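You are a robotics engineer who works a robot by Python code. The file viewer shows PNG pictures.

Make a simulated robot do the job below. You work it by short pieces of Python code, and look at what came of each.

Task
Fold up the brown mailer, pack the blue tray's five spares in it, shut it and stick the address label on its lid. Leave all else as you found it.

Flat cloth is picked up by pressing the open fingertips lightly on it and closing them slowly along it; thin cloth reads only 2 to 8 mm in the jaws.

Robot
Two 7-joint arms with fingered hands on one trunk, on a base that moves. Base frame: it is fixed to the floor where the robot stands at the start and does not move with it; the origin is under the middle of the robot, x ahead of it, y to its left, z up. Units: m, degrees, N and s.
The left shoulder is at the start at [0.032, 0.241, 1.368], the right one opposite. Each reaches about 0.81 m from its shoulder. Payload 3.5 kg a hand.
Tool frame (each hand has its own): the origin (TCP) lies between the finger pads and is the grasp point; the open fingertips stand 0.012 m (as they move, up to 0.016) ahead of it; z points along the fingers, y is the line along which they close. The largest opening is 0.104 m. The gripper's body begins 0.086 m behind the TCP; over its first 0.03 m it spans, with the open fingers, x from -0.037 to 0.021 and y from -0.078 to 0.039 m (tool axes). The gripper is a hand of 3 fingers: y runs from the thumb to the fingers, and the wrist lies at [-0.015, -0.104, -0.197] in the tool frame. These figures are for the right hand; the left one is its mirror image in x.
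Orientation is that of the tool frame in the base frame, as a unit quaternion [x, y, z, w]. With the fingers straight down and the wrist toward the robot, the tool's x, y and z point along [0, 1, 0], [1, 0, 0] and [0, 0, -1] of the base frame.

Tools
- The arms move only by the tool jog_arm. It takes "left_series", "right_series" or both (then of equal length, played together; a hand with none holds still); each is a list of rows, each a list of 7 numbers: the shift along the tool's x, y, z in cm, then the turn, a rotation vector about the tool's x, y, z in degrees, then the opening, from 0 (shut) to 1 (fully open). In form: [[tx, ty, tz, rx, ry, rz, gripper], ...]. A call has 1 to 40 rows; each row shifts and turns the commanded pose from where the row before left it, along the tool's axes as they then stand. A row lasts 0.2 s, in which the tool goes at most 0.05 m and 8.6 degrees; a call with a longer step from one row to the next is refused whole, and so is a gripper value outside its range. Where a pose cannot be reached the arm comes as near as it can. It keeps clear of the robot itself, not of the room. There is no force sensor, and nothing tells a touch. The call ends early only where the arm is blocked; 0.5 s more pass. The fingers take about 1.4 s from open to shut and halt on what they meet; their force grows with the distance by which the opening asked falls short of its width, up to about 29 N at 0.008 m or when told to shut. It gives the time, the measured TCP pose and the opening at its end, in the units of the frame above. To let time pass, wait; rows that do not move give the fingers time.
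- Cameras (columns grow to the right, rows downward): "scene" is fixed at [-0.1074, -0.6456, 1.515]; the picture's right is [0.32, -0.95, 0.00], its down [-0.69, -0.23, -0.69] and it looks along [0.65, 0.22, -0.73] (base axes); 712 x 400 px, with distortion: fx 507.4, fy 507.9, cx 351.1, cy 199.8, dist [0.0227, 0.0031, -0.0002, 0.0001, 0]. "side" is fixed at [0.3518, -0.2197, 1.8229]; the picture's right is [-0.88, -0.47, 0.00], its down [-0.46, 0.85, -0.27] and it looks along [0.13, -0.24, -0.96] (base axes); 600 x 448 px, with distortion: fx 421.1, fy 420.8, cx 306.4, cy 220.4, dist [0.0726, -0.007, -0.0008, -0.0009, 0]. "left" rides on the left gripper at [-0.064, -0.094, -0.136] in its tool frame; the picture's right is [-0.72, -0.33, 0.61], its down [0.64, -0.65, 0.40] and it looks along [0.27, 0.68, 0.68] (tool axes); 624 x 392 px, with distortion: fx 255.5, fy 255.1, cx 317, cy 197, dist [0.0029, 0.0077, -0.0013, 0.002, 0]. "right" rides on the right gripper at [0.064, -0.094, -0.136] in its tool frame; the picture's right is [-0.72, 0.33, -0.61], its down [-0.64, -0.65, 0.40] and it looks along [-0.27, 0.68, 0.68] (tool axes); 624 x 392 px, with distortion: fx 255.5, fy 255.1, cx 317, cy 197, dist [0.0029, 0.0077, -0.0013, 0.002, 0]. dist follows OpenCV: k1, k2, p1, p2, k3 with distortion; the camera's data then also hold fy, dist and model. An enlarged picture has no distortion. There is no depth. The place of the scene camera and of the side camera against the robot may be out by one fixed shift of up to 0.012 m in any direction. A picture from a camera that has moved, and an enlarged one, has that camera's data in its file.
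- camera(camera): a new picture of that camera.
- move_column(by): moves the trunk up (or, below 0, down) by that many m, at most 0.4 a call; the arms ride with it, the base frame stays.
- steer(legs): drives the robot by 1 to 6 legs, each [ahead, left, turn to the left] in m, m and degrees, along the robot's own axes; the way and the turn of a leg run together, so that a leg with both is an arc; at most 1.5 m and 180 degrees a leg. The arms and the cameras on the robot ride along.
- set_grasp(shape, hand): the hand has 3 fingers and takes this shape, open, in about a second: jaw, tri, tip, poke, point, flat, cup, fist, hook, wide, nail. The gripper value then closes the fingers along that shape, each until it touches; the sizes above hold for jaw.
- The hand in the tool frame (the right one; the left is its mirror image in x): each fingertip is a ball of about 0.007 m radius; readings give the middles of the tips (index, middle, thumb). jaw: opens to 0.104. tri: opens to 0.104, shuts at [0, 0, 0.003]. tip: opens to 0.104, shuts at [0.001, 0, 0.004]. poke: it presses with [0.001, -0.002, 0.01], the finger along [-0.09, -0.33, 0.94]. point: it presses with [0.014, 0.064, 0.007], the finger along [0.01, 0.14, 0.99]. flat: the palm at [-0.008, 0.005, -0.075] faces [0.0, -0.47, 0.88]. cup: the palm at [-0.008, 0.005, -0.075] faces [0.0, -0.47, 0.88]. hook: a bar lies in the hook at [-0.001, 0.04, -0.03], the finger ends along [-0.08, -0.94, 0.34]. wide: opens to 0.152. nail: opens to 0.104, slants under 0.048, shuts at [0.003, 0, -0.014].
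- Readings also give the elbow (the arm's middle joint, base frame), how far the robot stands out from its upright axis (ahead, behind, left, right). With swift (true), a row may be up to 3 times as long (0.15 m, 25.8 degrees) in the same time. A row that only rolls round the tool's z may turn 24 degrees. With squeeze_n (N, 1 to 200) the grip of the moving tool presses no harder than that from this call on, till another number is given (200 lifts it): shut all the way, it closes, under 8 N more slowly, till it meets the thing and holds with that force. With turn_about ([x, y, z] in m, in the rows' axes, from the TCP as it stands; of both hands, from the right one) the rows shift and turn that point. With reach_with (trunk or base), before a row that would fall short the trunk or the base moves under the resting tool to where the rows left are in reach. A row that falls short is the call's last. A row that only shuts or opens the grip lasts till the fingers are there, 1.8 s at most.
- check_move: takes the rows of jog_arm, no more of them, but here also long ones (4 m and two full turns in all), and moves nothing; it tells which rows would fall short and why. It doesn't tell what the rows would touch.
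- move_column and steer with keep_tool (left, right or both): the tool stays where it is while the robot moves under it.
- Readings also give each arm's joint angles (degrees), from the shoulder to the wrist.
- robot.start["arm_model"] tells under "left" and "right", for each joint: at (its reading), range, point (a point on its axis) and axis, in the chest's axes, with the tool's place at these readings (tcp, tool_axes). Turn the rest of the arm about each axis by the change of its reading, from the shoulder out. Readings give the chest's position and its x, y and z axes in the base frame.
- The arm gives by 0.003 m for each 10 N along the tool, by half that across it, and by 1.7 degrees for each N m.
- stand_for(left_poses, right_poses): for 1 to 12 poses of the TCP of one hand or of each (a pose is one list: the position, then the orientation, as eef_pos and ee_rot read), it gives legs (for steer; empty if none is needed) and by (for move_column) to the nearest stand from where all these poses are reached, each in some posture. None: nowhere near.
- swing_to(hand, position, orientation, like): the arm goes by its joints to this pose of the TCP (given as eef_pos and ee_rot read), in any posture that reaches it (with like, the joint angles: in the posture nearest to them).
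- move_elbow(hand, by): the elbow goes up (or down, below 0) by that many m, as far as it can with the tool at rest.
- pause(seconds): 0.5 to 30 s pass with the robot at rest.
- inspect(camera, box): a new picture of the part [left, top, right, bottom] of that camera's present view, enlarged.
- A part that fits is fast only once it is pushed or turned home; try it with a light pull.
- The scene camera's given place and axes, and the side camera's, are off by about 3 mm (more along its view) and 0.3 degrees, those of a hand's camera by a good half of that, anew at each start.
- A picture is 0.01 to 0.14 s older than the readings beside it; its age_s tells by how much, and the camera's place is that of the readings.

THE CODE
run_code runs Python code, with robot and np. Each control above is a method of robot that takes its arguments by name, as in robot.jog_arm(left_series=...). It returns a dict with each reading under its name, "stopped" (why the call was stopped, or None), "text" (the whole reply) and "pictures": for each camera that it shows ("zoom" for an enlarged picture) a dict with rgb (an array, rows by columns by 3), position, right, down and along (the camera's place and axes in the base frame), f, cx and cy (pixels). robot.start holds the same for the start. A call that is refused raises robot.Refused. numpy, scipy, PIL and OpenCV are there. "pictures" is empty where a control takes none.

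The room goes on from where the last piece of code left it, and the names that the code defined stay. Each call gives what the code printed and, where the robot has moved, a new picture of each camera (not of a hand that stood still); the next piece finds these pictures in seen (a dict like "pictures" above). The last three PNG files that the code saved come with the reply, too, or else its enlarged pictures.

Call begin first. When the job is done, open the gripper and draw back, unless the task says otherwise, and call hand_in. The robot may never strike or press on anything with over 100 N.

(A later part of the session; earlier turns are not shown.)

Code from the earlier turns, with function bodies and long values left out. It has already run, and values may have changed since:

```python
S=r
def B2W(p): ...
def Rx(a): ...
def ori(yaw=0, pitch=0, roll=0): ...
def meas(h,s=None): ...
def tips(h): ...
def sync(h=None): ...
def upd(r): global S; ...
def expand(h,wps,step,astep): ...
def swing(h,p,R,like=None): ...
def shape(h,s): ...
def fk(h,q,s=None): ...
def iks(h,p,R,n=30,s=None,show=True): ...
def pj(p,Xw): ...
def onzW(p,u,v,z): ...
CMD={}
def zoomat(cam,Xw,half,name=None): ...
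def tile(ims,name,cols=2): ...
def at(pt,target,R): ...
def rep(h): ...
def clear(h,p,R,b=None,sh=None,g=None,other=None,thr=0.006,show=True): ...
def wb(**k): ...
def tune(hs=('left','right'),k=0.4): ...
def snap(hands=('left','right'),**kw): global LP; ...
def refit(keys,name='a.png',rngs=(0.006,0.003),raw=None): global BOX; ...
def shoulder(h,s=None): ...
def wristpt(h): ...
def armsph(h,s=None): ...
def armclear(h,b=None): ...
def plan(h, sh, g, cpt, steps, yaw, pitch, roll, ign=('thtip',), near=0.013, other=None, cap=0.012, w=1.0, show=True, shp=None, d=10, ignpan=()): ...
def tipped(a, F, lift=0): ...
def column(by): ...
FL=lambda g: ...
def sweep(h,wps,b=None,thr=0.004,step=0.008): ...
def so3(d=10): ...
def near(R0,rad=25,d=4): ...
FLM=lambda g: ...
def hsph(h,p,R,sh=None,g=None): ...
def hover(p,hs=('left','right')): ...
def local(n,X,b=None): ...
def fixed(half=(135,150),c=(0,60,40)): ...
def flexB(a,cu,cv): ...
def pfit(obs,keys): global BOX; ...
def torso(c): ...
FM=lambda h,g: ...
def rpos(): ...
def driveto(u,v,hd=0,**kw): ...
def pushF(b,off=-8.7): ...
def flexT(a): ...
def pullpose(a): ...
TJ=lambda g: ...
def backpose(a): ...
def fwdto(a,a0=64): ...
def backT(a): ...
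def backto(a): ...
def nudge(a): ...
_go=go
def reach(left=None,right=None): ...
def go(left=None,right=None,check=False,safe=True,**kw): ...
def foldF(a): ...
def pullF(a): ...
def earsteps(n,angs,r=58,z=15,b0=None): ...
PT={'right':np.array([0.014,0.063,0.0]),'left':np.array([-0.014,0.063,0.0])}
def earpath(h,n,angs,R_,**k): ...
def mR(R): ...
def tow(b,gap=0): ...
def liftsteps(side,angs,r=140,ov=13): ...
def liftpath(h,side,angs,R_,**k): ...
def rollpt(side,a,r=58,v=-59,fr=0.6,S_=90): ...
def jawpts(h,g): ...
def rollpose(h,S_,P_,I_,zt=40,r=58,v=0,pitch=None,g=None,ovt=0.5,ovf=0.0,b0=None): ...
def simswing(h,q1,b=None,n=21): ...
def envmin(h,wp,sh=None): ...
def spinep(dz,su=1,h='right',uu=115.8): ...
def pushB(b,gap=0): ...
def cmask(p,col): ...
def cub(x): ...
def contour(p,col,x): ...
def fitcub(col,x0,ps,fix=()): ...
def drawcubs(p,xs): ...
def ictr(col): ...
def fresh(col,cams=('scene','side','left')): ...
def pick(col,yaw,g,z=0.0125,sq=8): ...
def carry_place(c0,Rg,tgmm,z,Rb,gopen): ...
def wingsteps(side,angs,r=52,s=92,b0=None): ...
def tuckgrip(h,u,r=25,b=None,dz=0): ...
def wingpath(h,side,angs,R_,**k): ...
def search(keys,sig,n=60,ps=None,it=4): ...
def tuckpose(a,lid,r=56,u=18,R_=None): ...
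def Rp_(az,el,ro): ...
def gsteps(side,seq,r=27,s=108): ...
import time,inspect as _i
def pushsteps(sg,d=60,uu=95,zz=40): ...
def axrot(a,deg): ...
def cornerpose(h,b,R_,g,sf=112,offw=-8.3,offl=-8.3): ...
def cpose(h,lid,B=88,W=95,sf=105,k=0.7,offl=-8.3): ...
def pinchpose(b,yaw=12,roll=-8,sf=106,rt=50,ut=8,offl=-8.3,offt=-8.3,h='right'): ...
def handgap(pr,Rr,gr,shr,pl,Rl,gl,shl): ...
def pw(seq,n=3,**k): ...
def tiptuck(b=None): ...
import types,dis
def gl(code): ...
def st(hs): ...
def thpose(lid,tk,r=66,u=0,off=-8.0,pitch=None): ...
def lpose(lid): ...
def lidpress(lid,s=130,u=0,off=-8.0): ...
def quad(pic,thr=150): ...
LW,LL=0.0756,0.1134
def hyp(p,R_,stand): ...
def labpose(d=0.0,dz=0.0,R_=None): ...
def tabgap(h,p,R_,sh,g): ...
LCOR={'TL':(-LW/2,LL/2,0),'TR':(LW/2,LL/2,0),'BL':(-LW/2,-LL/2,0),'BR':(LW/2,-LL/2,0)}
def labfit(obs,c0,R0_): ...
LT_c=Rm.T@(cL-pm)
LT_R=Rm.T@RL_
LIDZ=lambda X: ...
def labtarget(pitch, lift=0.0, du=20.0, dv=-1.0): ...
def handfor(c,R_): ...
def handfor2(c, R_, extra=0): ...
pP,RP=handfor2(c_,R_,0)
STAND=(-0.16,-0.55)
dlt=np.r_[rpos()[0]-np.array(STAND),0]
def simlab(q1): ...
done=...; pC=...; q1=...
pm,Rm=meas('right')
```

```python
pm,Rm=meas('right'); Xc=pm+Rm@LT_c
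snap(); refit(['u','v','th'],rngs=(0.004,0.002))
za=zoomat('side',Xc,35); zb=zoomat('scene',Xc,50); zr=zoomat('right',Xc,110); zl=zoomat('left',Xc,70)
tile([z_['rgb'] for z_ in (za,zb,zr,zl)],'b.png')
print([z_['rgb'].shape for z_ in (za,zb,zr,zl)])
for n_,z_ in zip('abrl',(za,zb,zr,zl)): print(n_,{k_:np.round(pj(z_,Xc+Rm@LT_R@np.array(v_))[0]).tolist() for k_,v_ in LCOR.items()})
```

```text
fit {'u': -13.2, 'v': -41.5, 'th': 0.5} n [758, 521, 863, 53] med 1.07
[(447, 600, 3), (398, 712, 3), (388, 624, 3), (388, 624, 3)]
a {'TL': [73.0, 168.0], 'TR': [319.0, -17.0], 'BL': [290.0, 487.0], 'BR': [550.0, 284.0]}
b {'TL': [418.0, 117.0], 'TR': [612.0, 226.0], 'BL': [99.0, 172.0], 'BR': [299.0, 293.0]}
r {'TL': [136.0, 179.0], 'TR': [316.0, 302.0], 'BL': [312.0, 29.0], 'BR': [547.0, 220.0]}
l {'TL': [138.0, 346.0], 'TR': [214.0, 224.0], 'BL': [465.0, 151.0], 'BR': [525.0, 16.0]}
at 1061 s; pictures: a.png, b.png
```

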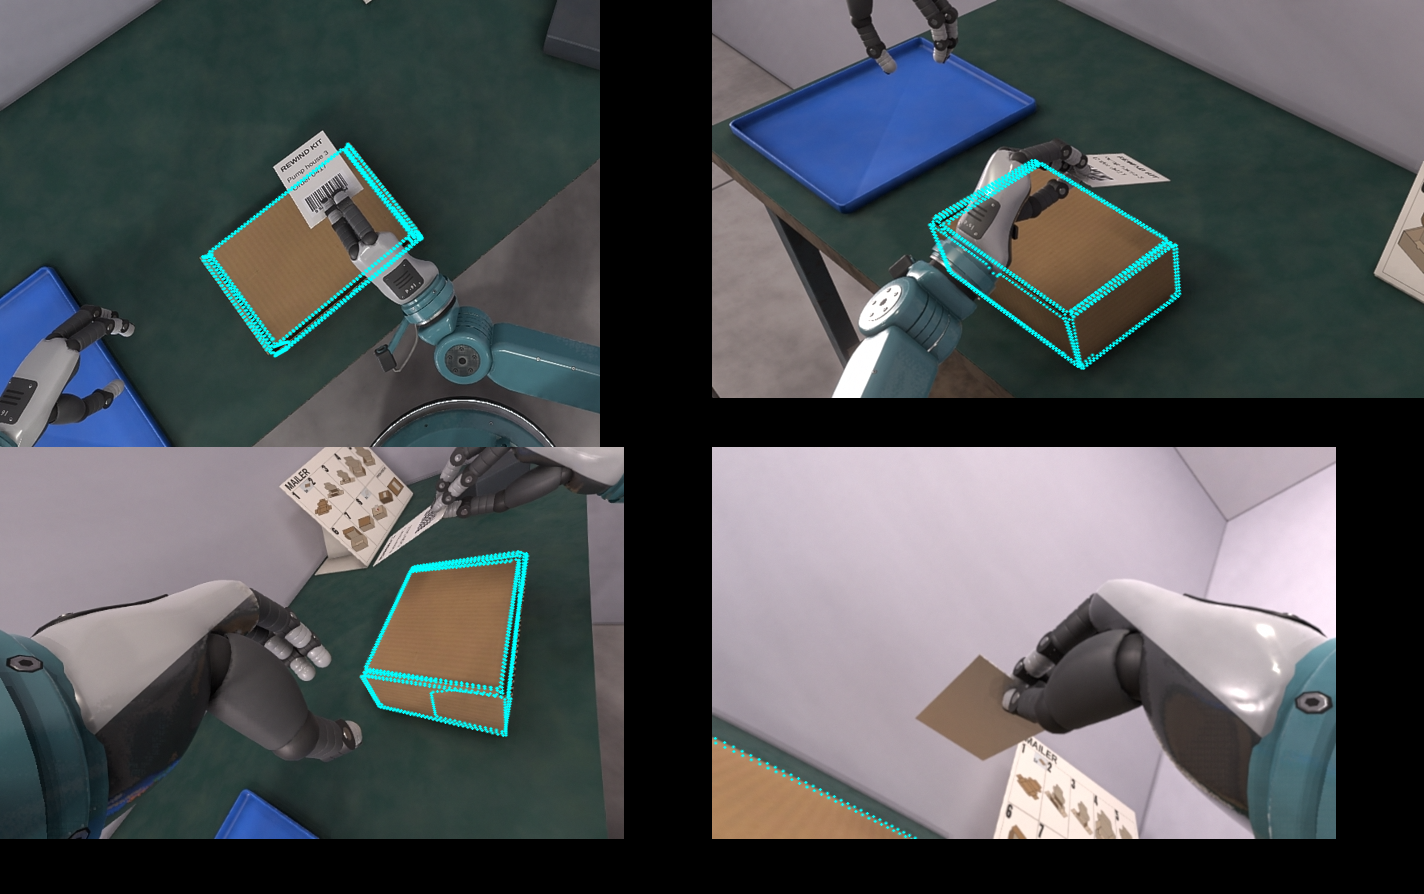

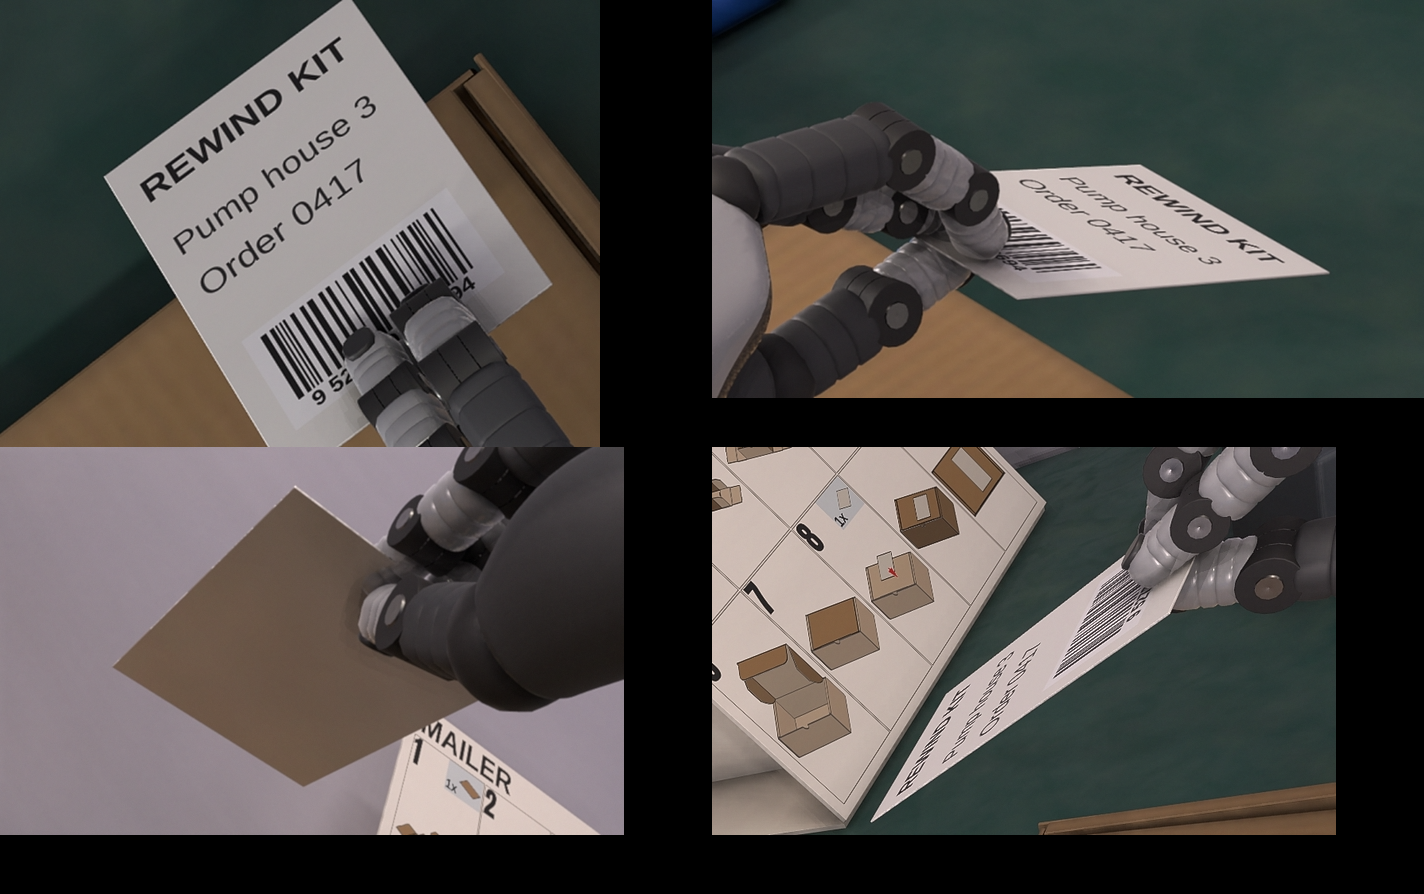

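```python
obs=[(za,'TL',(104,177)),(za,'BR',(552,284)),(zb,'TL',(428,165)),(zb,'TR',(617,272)),(zb,'BR',(306,299)),(zr,'TL',(113,220)),(zr,'TR',(304,340)),(zr,'BL',(295,39)),(zl,'TL',(159,375)),(zl,'TR',(236,245)),(zl,'BL',(459,163))]
cL,RL_=labfit(obs,Xc,Rx(-25))
print('tips in label',np.round((tips('right')-cL)@RL_*1000,1).tolist())
LT_c=Rm.T@(cL-pm); LT_R=Rm.T@RL_; print(LT_c,np.round(LT_R,3).tolist())
for pit,extra in ((22,0),(25,0),(22,5),(20,10)):
    c_,R_=labtarget(pit); p_,Rt=handfor2(c_,R_,extra)
    print(pit,extra,np.round(p_*1000,1),round(np.degrees(np.arcsin(-Rt[2,2]))),clear('right',p_,Rt,None,'jaw',0.1,thr=0.015,show=False))
c_,R_=labtarget(22); XH=c_+R_@np.array([0,LL/2-0.010,0.007]); print(XH)
r_=plan('left','point',1,PT['left'],[(wb(),XH)],yaw=(-90,-30),pitch=(-10,30),roll=(-20,40))
```

```text
rms px 2.38 c [ 50.9  -0.1 176.2] yaw,pitch,roll [ -1.6 -25.4  -1.2]
tips in label [[-6.1, -45.4, 5.5], [11.2, -46.3, 6.8], [-0.4, -47.1, -5.5]]
[-0.0021 -0.008   0.0495] [[-0.999, -0.046, 0.002], [0.009, -0.142, 0.99], [-0.045, 0.989, 0.142]]
22 0 [  7.3 -85.8 119.6] 12 [('F', 'th1', 5.7), ('lid', 'th1', 11.8), ('tuck', 'th1', 13.1)]
25 0 [  7.3 -83.7 124.8] 15 [('F', 'th1', 12.8)]
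22 5 [  7.3 -85.6 119.9] 17 [('F', 'th1', 10.1)]
20 10 [  7.3 -86.7 116.7] 20 [('F', 'th1', 9.1), ('lid', 'th1', 13.8)]
[0.0063 0.0073 0.0923]
[-40  10  20] viol 0.0 arm 13 [ 6.  7. 92.] []
at 1061 s; pictures: none, as the robot has not moved
```

```python
shape('left','point')
RH=ori(-40,10,20)
c_,R_=labtarget(25.4,lift=0.006); pP,RP=handfor(c_,R_)
wl_=[(at(PT['left'],XH+np.array([-0.075,0.0,0.05]),RH),RH,1)]
wr_=[(pP+np.array([0,0,0.03]),RP,0.0,4),(pP,RP,0.0,4)]
print(go(left=wl_+[(at(PT['left'],XH,RH),RH,1)],check=True))
go(left=wl_,right=wr_)
tune()
pm,Rm=meas('right'); Xc=pm+Rm@LT_c; print(np.round((tips('right')-pm)@Rm*1000,1).tolist())
za=zoomat('side',Xc,42); zb=zoomat('scene',Xc,55); zr=zoomat('right',Xc,110); zl=zoomat('left',Xc,110)
tile([z_['rgb'] for z_ in (za,zb,zr,zl)],'b.png')
for n_,z_ in zip('abrl',(za,zb,zr,zl)): print(n_,{k_:np.round(pj(z_,Xc+Rm@LT_R@np.array(v_))[0]).tolist() for k_,v_ in LCOR.items()})
```

```text
['every row is in reach']
True
[[6.1, 3.9, 5.6], [-11.2, 5.4, 4.1], [0.4, -6.7, 2.1]]
a {'TL': [127.0, 184.0], 'TR': [317.0, 37.0], 'BL': [287.0, 437.0], 'BR': [488.0, 275.0]}
b {'TL': [416.0, 132.0], 'TR': [577.0, 232.0], 'BL': [135.0, 176.0], 'BR': [300.0, 285.0]}
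r {'TL': [128.0, 193.0], 'TR': [319.0, 313.0], 'BL': [305.0, 15.0], 'BR': [549.0, 199.0]}
l {'TL': [150.0, 297.0], 'TR': [238.0, 173.0], 'BL': [448.0, 236.0], 'BR': [526.0, 66.0]}
at 1065 s; pictures: scene, right, left, side, b.png
```

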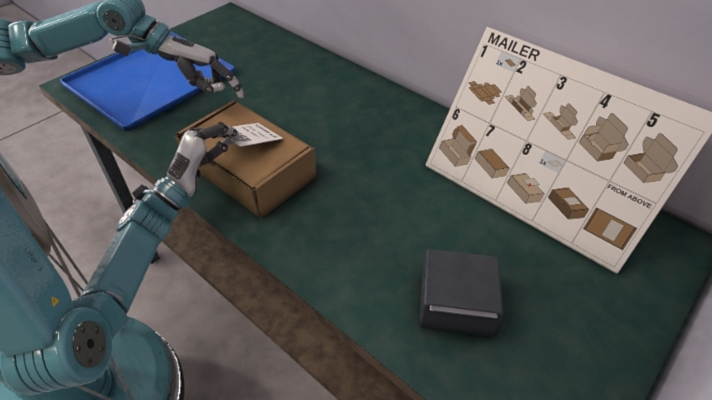

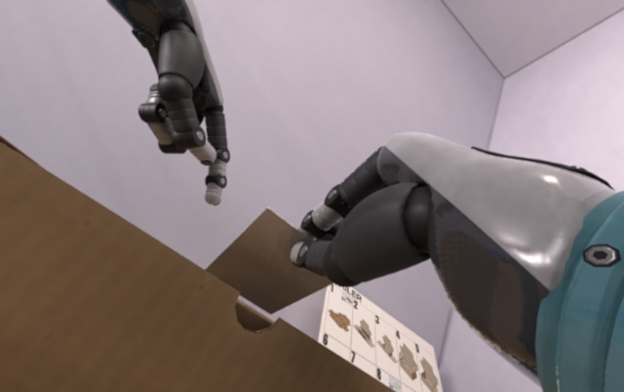

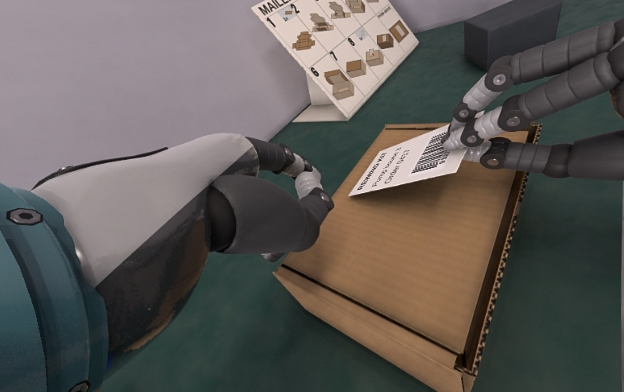

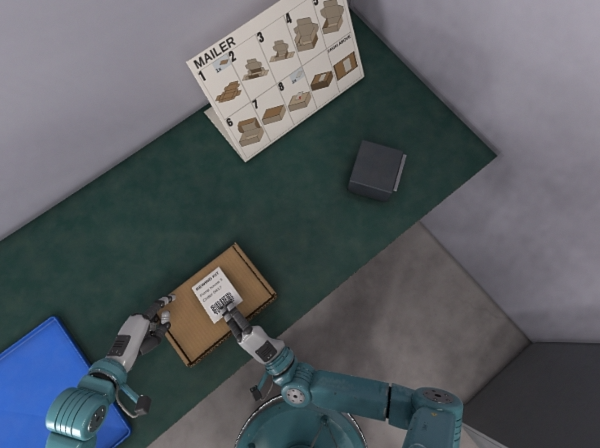

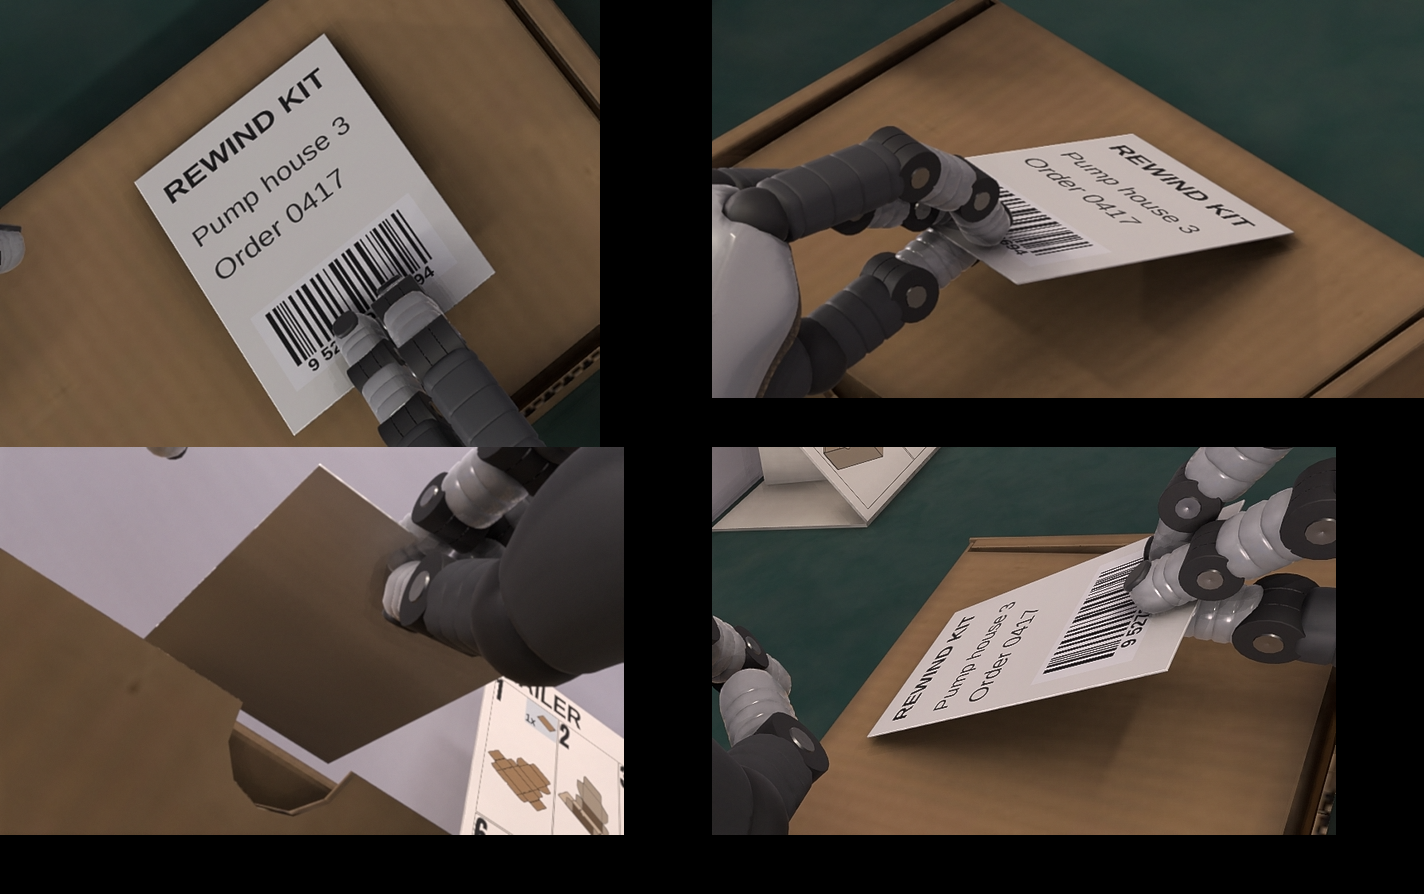

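```python
obs=[(za,'TL',(134,182)),(za,'TR',(324,33)),(za,'BL',(294,436)),(za,'BR',(495,272)),(zb,'TL',(420,134)),(zb,'TR',(582,233)),(zb,'BR',(305,284)),(zr,'TR',(329,316)),(zr,'BL',(320,17)),(zl,'TL',(156,291)),(zl,'TR',(242,166)),(zl,'BL',(455,224))]
cL,RL_=labfit(obs,Xc,Rx(-25))
for k_ in LCOR: print(k_,local('lid',cL+RL_@np.array(LCOR[k_]))-np.array([0,157,0]))
print('target far corners u',20-37.8,20+37.8,'s',77.4-56.7)
snap(); refit(['u','v','th'],rngs=(0.004,0.002))
# lid's back edge as seen in the side zoom
for xy in ((0,208),(243,0)):
    X_=onzW(za,*xy,0.083); print(xy,local('lid',X_)-np.array([0,157,0]))
```

```text
rms px 1.2 c [  7.  -39.1 108.6] yaw,pitch,roll [  0.3 -23.8  -0.5]
TL [-17.364   22.1887  -5.1523]
TR [58.2339 22.1584 -5.7116]
BL [-17.6884 124.2748 -54.5272]
BR [ 57.9095 124.2445 -55.0865]
target far corners u -17.799999999999997 57.8 s 20.700000000000003
fit {'u': -13.1, 'v': -41.7, 'th': 0.5} n [740, 685, 611, 27] med 0.90
(0, 208) [-56.4805   0.7265  -1.9265]
(243, 0) [43.7195 -4.5221 -1.7432]
at 1065 s; pictures: a.png
```

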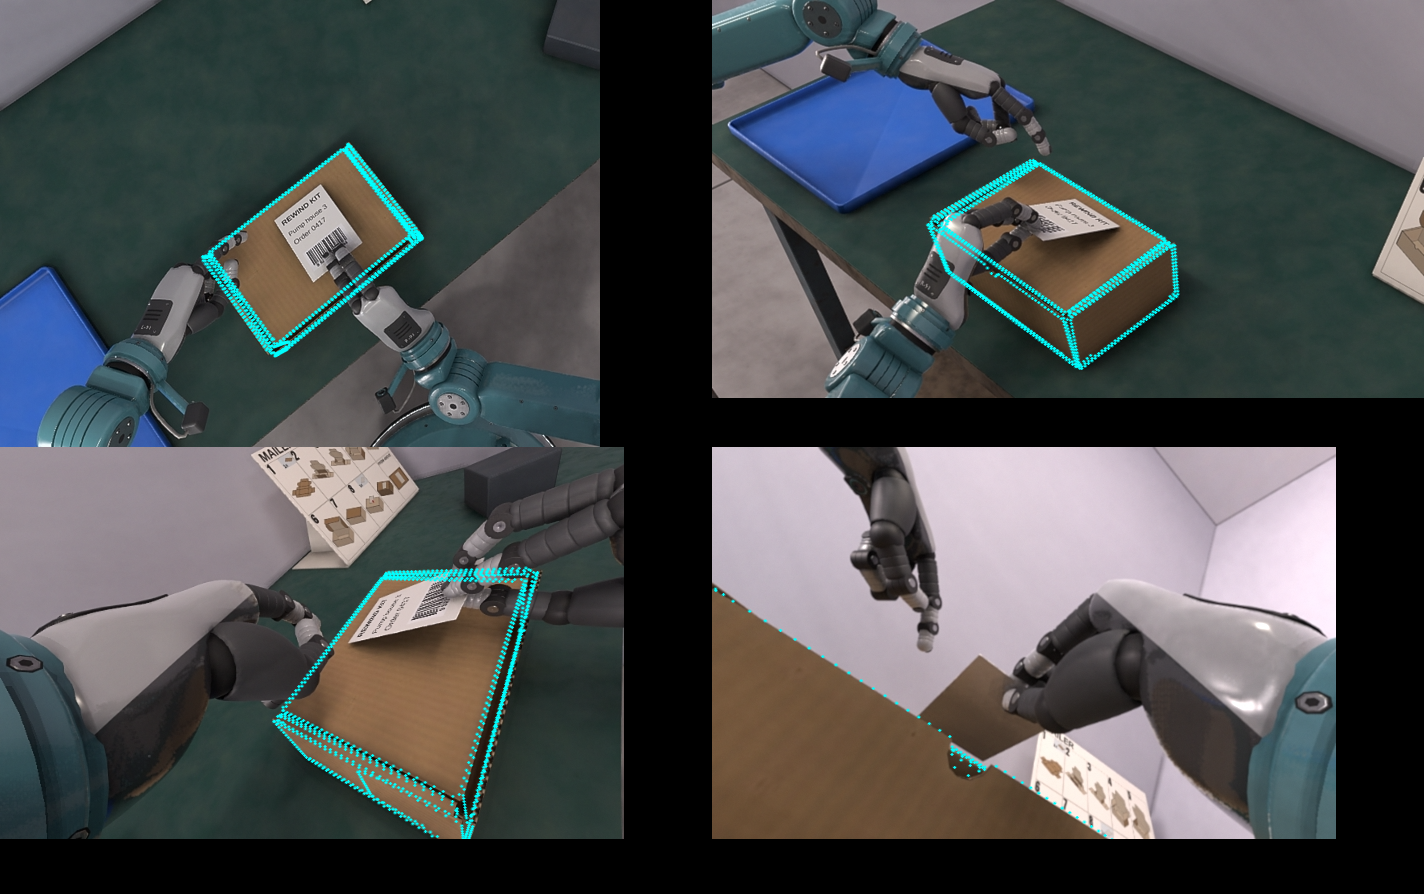

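```python
p0,R0=CMD['right'][:2]
go(right=[(p0+np.array([-0.0004,0,-0.007]),R0,0.0,5)])
c_,R_=labtarget(24.3)
XH=c_+R_@np.array([0,LL/2-0.012,0.0003])
nL=R_[:,2]
def lp(off): return at(PT['left'],XH+nL*off/1000,RH)
go(left=[(lp(30),RH,1),(lp(14),RH,1,3)])
tune(('left',))
print('tip above label',(tips('left')[0]-XH)@R_*1000)
go(left=[(lp(7.5),RH,1,3)])
print('tip above label',(tips('left')[0]-XH)@R_*1000, np.round((meas('left')[0]-CMD['left'][0])*1000,1))
pm,Rm=meas('right'); print(np.round((tips('right')-pm)@Rm*1000,1).tolist())
za=zoomat('side',c_,42); zb=zoomat('scene',c_,55); zl=zoomat('left',c_,130)
```

```text
tip above label [ 1.5701  1.6181 11.2628]
tip above label [ 0.8771 -1.5594  7.6758] [-0.  -0.7  1.1]
[[6.1, 3.9, 5.6], [-11.2, 5.4, 4.1], [-0.4, -6.5, 3.5]]
at 1069 s; pictures: scene, right, left, side, 1755_zoom.png, 1756_zoom.png, 1758_zoom.png
```

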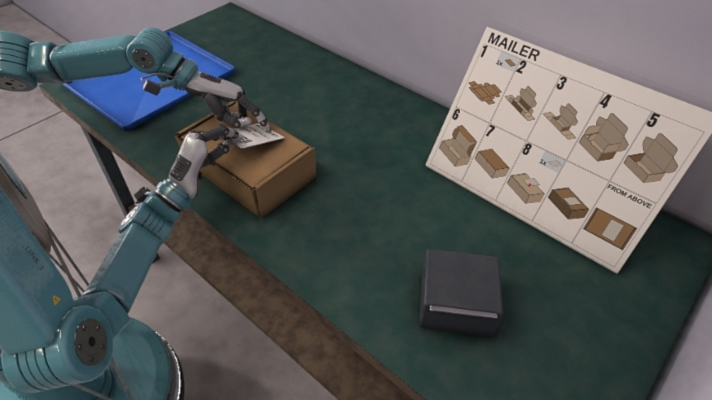

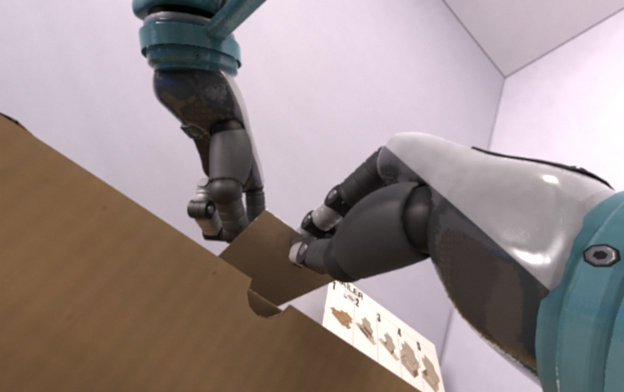

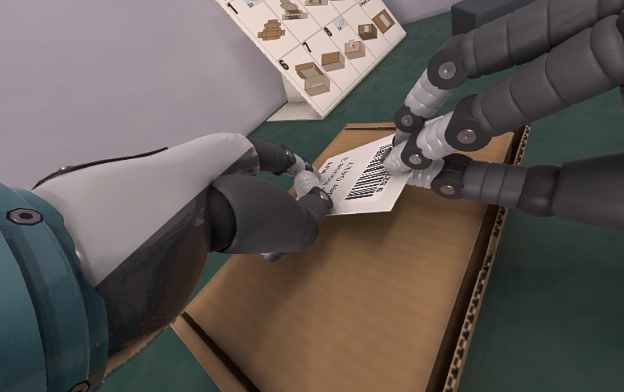

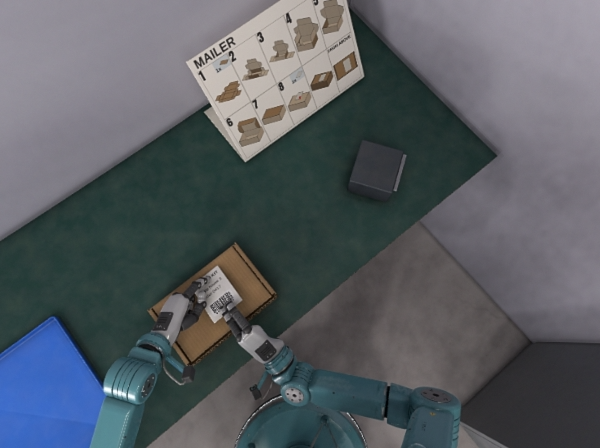

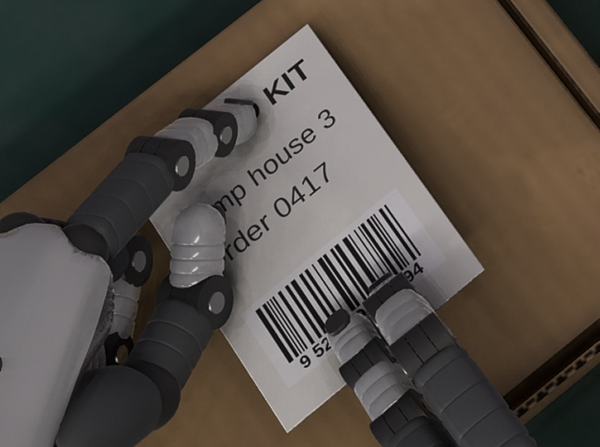

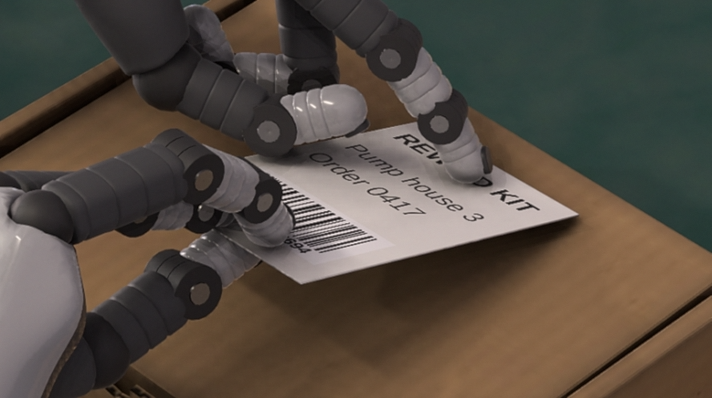

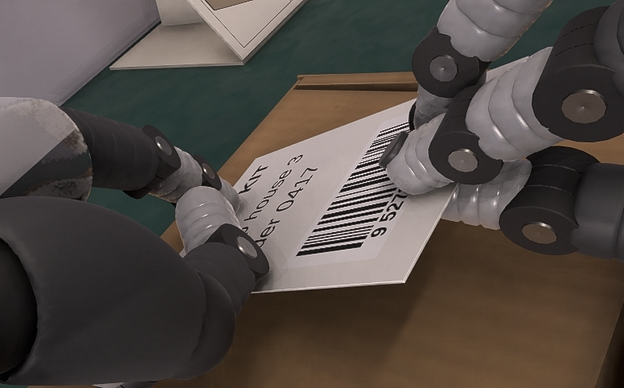

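```python
obs=[(za,'TR',(308,24)),(za,'BL',(287,432)),(za,'BR',(485,270)),(zb,'TR',(579,215)),(zb,'BR',(302,284)),(zl,'BL',(405,283)),(zl,'TR',(258,158))]
cL,RL_=labfit(obs,c_,R_)
for k_ in LCOR: print(k_,local('lid',cL+RL_@np.array(LCOR[k_]))-np.array([0,157,0]))
print('left tips in label',np.round((tips('left')-cL)@RL_*1000,1).tolist())
pm,Rm=meas('left'); C_,r_,l_=hsph('left',pm,Rm,'point',1)
Lc=(np.array(C_)-cL)@RL_*1000
for x,rr,ll in zip(Lc,r_,l_):
    if x[2]-rr*1000<8 and x[0]>-55: print(ll,np.round(x),round(x[2]-rr*1000,1),end='; ')
```

```text
rms px 1.59 c [  6.  -35.2 102.7] yaw,pitch,roll [ -0.  -20.8  -2. ]
TL [-18.2107  17.1611  -0.8676]
TR [57.3472 16.7757 -3.3615]
BL [-19.1272 121.7044 -44.7927]
BR [ 56.4306 121.319  -47.2866]
left tips in label [[1.7, 40.0, 6.6], [-77.1, -5.0, 28.6], [-25.6, 7.6, 19.7]]
th1 [-55. -14.   8.] -1.7; th1 [-50. -10.   6.] -2.9; th1 [-44.  -6.   4.] -4.2; th2 [-39.  -2.   3.] -5.4; th2 [-35.   1.   6.] -1.3; th2 [-32.   4.  10.] 2.8; th2 [-28.   6.  14.] 6.8; ix2 [-4. 37. 15.] 7.4; ix2 [-2. 39. 11.] 3.8; ixtip [ 1. 40.  7.] 0.2; md1 [-53.  23.  12.] 3.8;
at 1069 s; pictures: none, as the robot has not moved
```

```python
go(left=[(lp(16),RH,1,2),(lp(35)+np.array([-0.04,0,0]),RH,1,2)])
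best=[]
pr_,Rr_=meas('right')
for yaw in (-40,-55,-70,-85):
    for pit in (-20,-10,0):
        for rol in (0,10,20):
            Rq=ori(yaw,pit,rol); pq=at(PT['left'],XH+nL*0.0065,Rq)
            C_,r_,l_=hsph('left',pq,Rq,'point',1); Lc=(np.array(C_)-c_)@R_
            m=np.array([not str(x).startswith('ix') for x in l_])
            dx=np.maximum(np.abs(Lc[:,0])-LW/2,0); dy=np.maximum(np.abs(Lc[:,1])-LL/2,0)
            d=(np.sqrt(dx**2+dy**2+np.maximum(Lc[:,2],0)**2)-np.array(r_))[m].min()
            dl=(np.array(C_)[:,2]-np.array(r_))[m].min()-0.084
            wr=pq+Rq@np.array([0.015,-0.104,-0.197]); reach=np.linalg.norm(wr-shoulder('left'))
            best.append((round(min(d,dl)*1000),yaw,pit,rol,round(reach,3),handgap(pr_,Rr_,0.15,'jaw',pq,Rq,1,'point')[0]))
print(sorted([b_ for b_ in best if b_[4]<0.57],reverse=True)[:12])
za=zoomat('side',c_,42); zb=zoomat('scene',c_,55); zl=zoomat('left',c_,130)
```

```text
[(22, -40, -20, 10, np.float64(0.568), 42), (21, -40, -20, 0, np.float64(0.563), 35), (21, -70, -10, 0, np.float64(0.563), 57), (17, -55, -10, 10, np.float64(0.557), 53), (16, -70, 0, 10, np.float64(0.565), 62), (15, -55, -10, 0, np.float64(0.541), 48), (14, -70, 0, 0, np.float64(0.541), 57), (12, -40, -10, 20, np.float64(0.54), 45), (12, -40, -10, 10, np.float64(0.531), 40), (11, -40, -10, 0, np.float64(0.527), 33), (10, -55, 0, 20, np.float64(0.546), 57), (9, -55, 0, 10, np.float64(0.529), 53)]
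at 1071 s; pictures: scene, left, side, 1762_zoom.png, 1763_zoom.png, 1765_zoom.png
```

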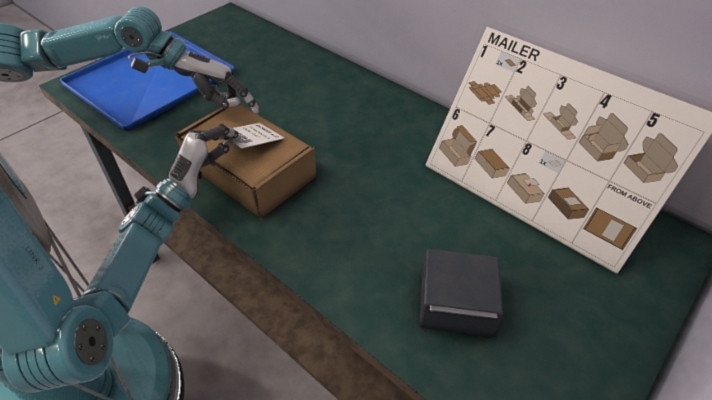

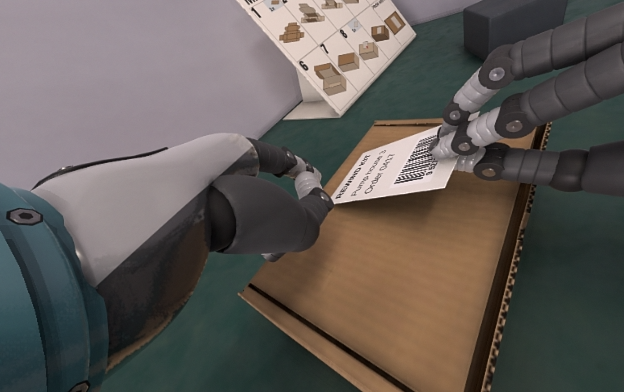

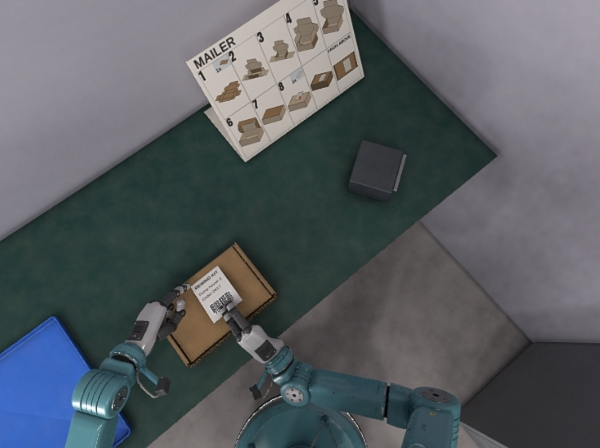

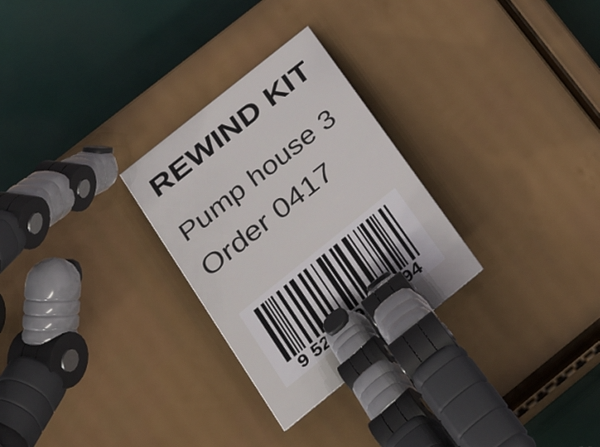

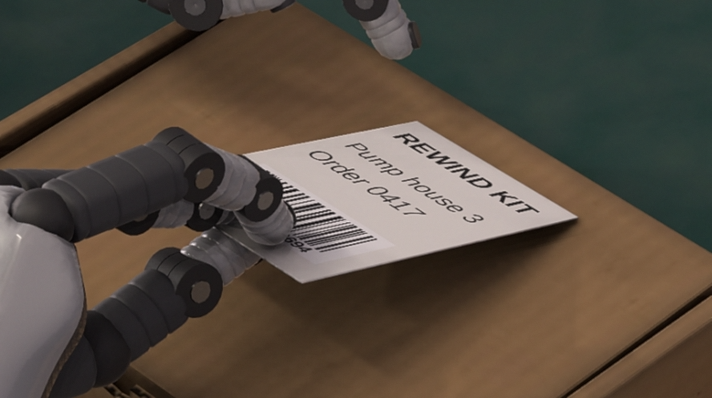

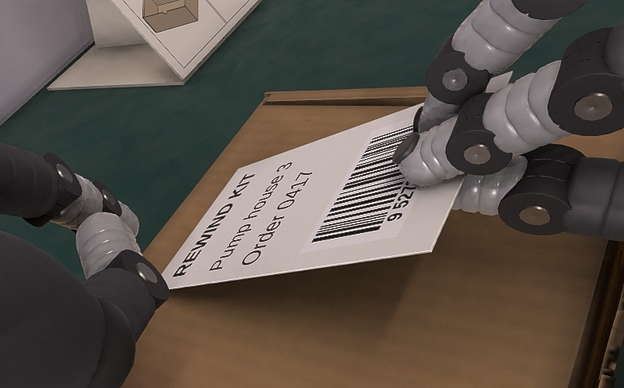

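```python
obs=[(za,'TL',(121,175)),(za,'TR',(308,26)),(za,'BL',(284,431)),(za,'BR',(484,269)),(zb,'TL',(416,121)),(zb,'TR',(578,217)),(zb,'BR',(302,283)),(zl,'BL',(432,252)),(zl,'TR',(239,168)),(zl,'BR',(513,71))]
cL,RL_=labfit(obs,c_,R_)
for k_ in LCOR: print(k_,local('lid',cL+RL_@np.array(LCOR[k_]))-np.array([0,157,0]))
for xy in ((0,197),(262,0),(100,122)):
    X_=onzW(za,*xy,0.083); print(xy,local('lid',X_)-np.array([0,157,0]))
for xy in ((121,175),(308,26)):
    X_=onzW(za,*xy,0.0828); print('corner on lid plane',local('lid',X_)-np.array([0,157,0]))
rep('right')
```

```text
rms px 1.16 c [  5.9 -35.4 103.6] yaw,pitch,roll [  0.3 -21.3  -1. ]
TL [-18.5845  17.5109  -1.8377]
TR [57.0046 17.2404 -3.0902]
BL [-18.9564 121.6275 -46.7728]
BR [ 56.6328 121.3569 -48.0253]
(0, 197) [-52.6815  -0.7031  -1.8766]
(262, 0) [50.3621  0.9368 -1.9339]
(100, 122) [-13.814   -0.0333  -1.9   ]
corner on lid plane [-18.4803  18.2501  -2.3383]
corner on lid plane [56.9236 17.4211 -2.3094]
right err [-1.3  1.9 -0.5] rot [-0.1 -0.   0. ] tips [[-1.8, -75.7, 125.0], [15.6, -75.9, 126.5], [4.8, -80.2, 115.4]] w 0.0001
at 1071 s; pictures: none, as the robot has not moved
```

```python
p0,R0=CMD['right'][:2]
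sh_=np.array([0.0008,-0.003,0])
go(right=[(p0+np.array([0,0,0.003]),R0,0.0,2),(p0+sh_+np.array([0,0,0.003]),R0,0.0,2),(p0+sh_+np.array([0,0,-0.0005]),R0,0.0,3)])
RH=ori(-55,-10,10)
c_,R_=labtarget(23.3)
XH=c_+R_@np.array([0,LL/2-0.011,0.0003]); nL=R_[:,2]
go(left=[(lp(35)+np.array([-0.04,0,0.005]),RH,1),(lp(25),RH,1),(lp(14),RH,1,3),(lp(14),RH,1,2)])
print('tip above label',(tips('left')[0]-XH)@R_*1000, np.round((meas('left')[0]-CMD['left'][0])*1000,1))
rep('right')
za=zoomat('side',c_,42); zb=zoomat('scene',c_,55); zl=zoomat('left',c_,130)
```

```text
Traceback (most recent call last):
  File "code241", line 3, in <module>
    go(right=[(p0+np.array([0,0,0.003]),R0,0.0,2),(p0+sh_+np.array([0,0,0.003]),R0,0.0,2),(p0+sh_+np.array([0,0,-0.0005]),R0,0.0,3)])
    ~~^^^^^^^^^^^^^^^^^^^^^^^^^^^^^^^^^^^^^^^^^^^^^^^^^^^^^^^^^^^^^^^^^^^^^^^^^^^^^^^^^^^^^^^^^^^^^^^^^^^^^^^^^^^^^^^^^^^^^^^^^^^^^^^
  File "code76", line 12, in go
    t=reach(left,right);ok='every row is in reach' in t
TypeError: 'numpy.float64' object is not callable
at 1071 s; pictures: none, as the robot has not moved
```

```python
import gc,linecache
print([o for o in gc.get_objects() if isinstance(o,types.FunctionType) and o.__name__=='reach'])
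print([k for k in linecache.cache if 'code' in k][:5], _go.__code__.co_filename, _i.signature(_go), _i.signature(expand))
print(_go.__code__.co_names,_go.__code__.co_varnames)
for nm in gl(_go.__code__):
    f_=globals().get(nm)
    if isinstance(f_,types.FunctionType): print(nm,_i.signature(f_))
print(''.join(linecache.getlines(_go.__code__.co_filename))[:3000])
```

```text
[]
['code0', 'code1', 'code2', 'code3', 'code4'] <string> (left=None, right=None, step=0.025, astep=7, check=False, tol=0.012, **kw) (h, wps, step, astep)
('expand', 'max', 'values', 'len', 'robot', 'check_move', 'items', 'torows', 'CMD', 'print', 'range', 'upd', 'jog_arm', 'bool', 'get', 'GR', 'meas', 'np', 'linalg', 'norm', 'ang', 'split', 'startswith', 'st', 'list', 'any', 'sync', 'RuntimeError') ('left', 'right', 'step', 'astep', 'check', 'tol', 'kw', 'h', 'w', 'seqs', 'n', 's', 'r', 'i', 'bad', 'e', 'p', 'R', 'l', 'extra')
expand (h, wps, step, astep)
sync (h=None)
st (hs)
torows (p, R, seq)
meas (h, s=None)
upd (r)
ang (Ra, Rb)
at 1071 s; pictures: none, as the robot has not moved
```

```python
import ast
def srcdef(name):
    out=None
    for i_ in range(0,176):
        src_=''.join(linecache.getlines('code%d'%i_))
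        try: tr=ast.parse(src_)
        except Exception: continue
        for nd in tr.body:
            if isinstance(nd,ast.FunctionDef) and nd.name==name: out=ast.get_source_segment(src_,nd)
    return out
for nm in ('reach','st'):
    s_=srcdef(nm); print(s_)
    if s_: exec(s_,globals())
# other helpers that have been overwritten
names=set()
for i_ in range(0,176):
    try: tr=ast.parse(''.join(linecache.getlines('code%d'%i_)))
    except Exception: continue
    names|={nd.name for nd in tr.body if isinstance(nd,ast.FunctionDef)}
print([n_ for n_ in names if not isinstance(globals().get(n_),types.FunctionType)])
```

```text
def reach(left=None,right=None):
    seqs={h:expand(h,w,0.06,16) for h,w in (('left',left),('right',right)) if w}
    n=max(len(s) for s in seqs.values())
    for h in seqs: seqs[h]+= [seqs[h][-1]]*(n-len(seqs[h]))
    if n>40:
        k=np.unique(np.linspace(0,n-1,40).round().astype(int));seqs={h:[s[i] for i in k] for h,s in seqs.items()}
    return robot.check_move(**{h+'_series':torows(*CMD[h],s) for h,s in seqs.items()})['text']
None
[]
at 1071 s; pictures: none, as the robot has not moved
```

```python
p0,R0=CMD['right'][:2]
sh_=np.array([0.0008,-0.003,0])
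go(right=[(p0+np.array([0,0,0.003]),R0,0.0,2),(p0+sh_+np.array([0,0,0.003]),R0,0.0,2),(p0+sh_+np.array([0,0,-0.0005]),R0,0.0,3)])
RH=ori(-55,-10,10)
c_,R_=labtarget(23.3)
XH=c_+R_@np.array([0,LL/2-0.011,0.0003]); nL=R_[:,2]
go(left=[(lp(35)+np.array([-0.04,0,0.005]),RH,1),(lp(25),RH,1),(lp(14),RH,1,3),(lp(14),RH,1,2)])
print('tip above label',(tips('left')[0]-XH)@R_*1000, np.round((meas('left')[0]-CMD['left'][0])*1000,1))
rep('right')
za=zoomat('side',c_,42); zb=zoomat('scene',c_,55); zl=zoomat('left',c_,130)
```

```text
tip above label [-0.4038 -1.4022 12.3684] [-0.7 -1.2 -0.3]
right err [-0.1  1.3 -0.9] rot [-0.1 -0.   0. ] tips [[0.3, -79.3, 124.1], [17.6, -79.5, 125.6], [6.8, -83.8, 114.5]] w 0.0001
at 1075 s; pictures: scene, right, left, side, 1771_zoom.png, 1772_zoom.png, 1774_zoom.png
```

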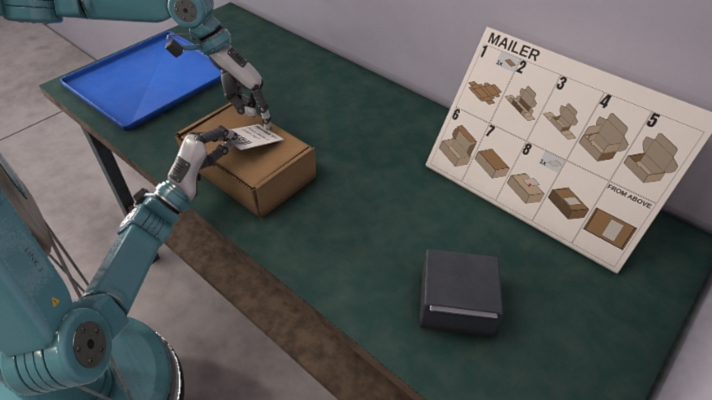

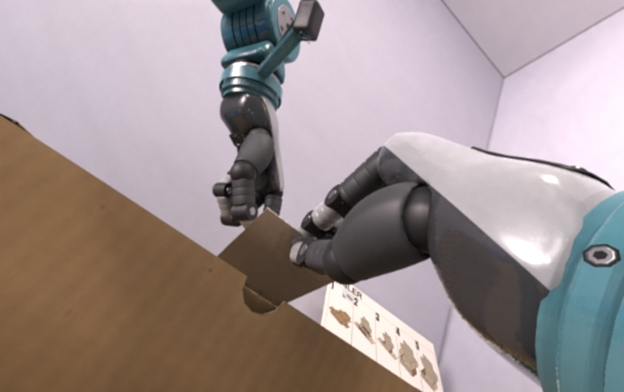

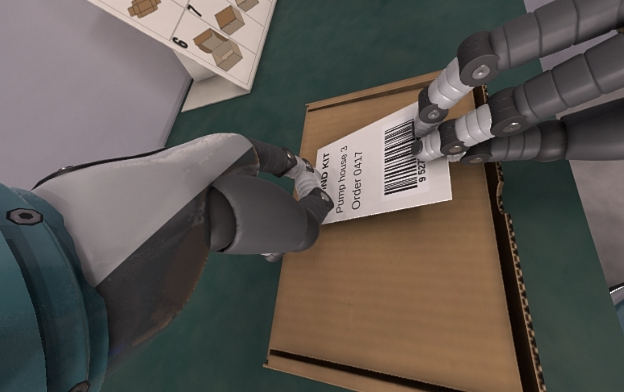

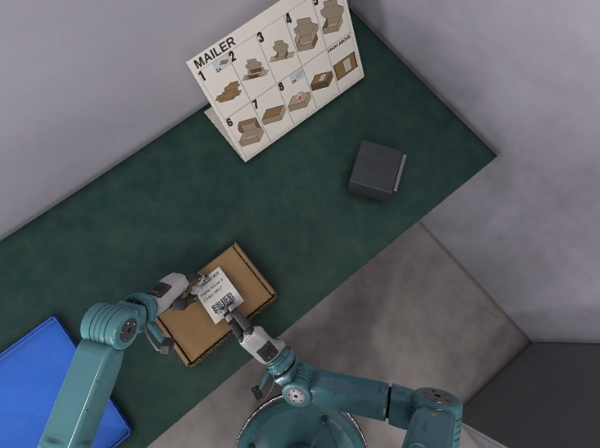

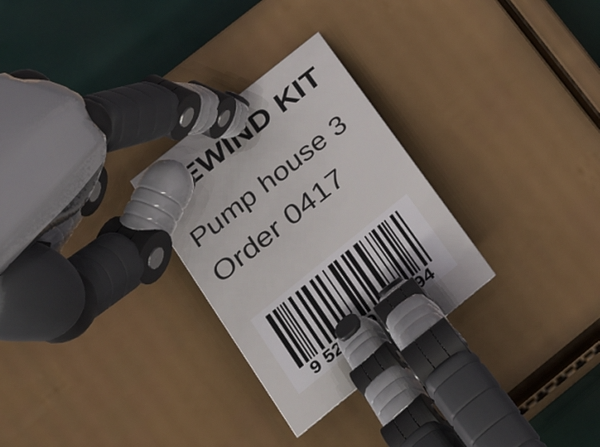

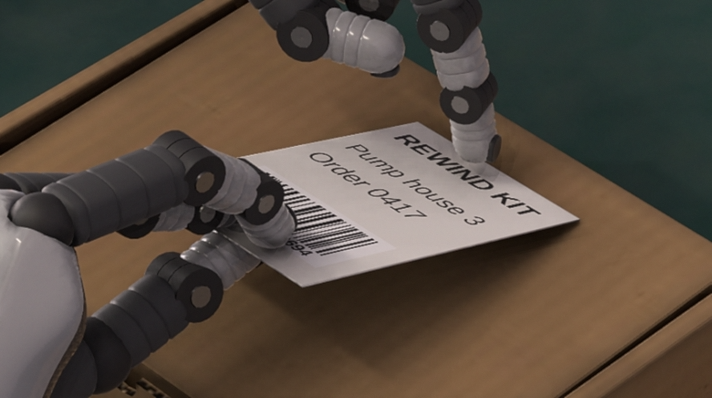

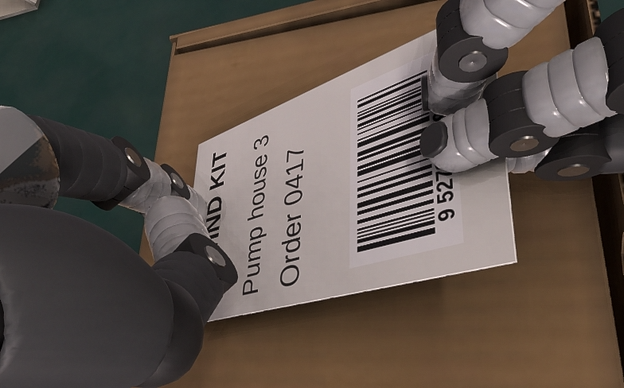

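```python
obs=[(za,'TL',(132,181)),(za,'TR',(318,32)),(za,'BL',(296,437)),(za,'BR',(496,275)),(zb,'TL',(417,122)),(zb,'TR',(580,220)),(zb,'BR',(302,287)),(zl,'BL',(517,262)),(zl,'TR',(198,143))]
cL,RL_=labfit(obs,c_,R_)
for k_ in ('TL','TR'): print(k_,local('lid',cL+RL_@np.array(LCOR[k_]))-np.array([0,157,0]))
for off in (9,7,5.5):
    go(left=[(lp(off),RH,1,2)])
    print(off,'tip in label',np.round((tips('left')[0]-cL)@RL_*1000,1), np.round((meas('left')[0]-CMD['left'][0])*1000,1))
p0,R0=CMD['right'][:2]
go(right=[(p0,R0,0.10,4)])
pm,Rm=meas('right'); print(np.round((tips('right')-pm)@Rm*1000,1).tolist())
za=zoomat('side',c_,42); zb=zoomat('scene',c_,55)
```

```text
rms px 1.99 c [  8.2 -39.3 104.7] yaw,pitch,roll [  0.4 -21.7  -0.2]
TL [-16.4762  21.3577  -3.2705]
TR [59.1233 21.2908 -3.5239]
9 tip in label [-1.2 44.4  4.6] [-0.2 -2.9 -1.7]
7 tip in label [-0.6 44.3  5. ] [ 0.4 -2.1  0.5]
5.5 tip in label [-1.  47.2  4.3] [ 0.4 -0.5 -1.5]
[[5.7, 13.7, 4.9], [-11.0, 11.8, 4.2], [0.6, -15.3, 3.2]]
at 1079 s; pictures: scene, right, left, side, 1784_zoom.png, 1785_zoom.png
```

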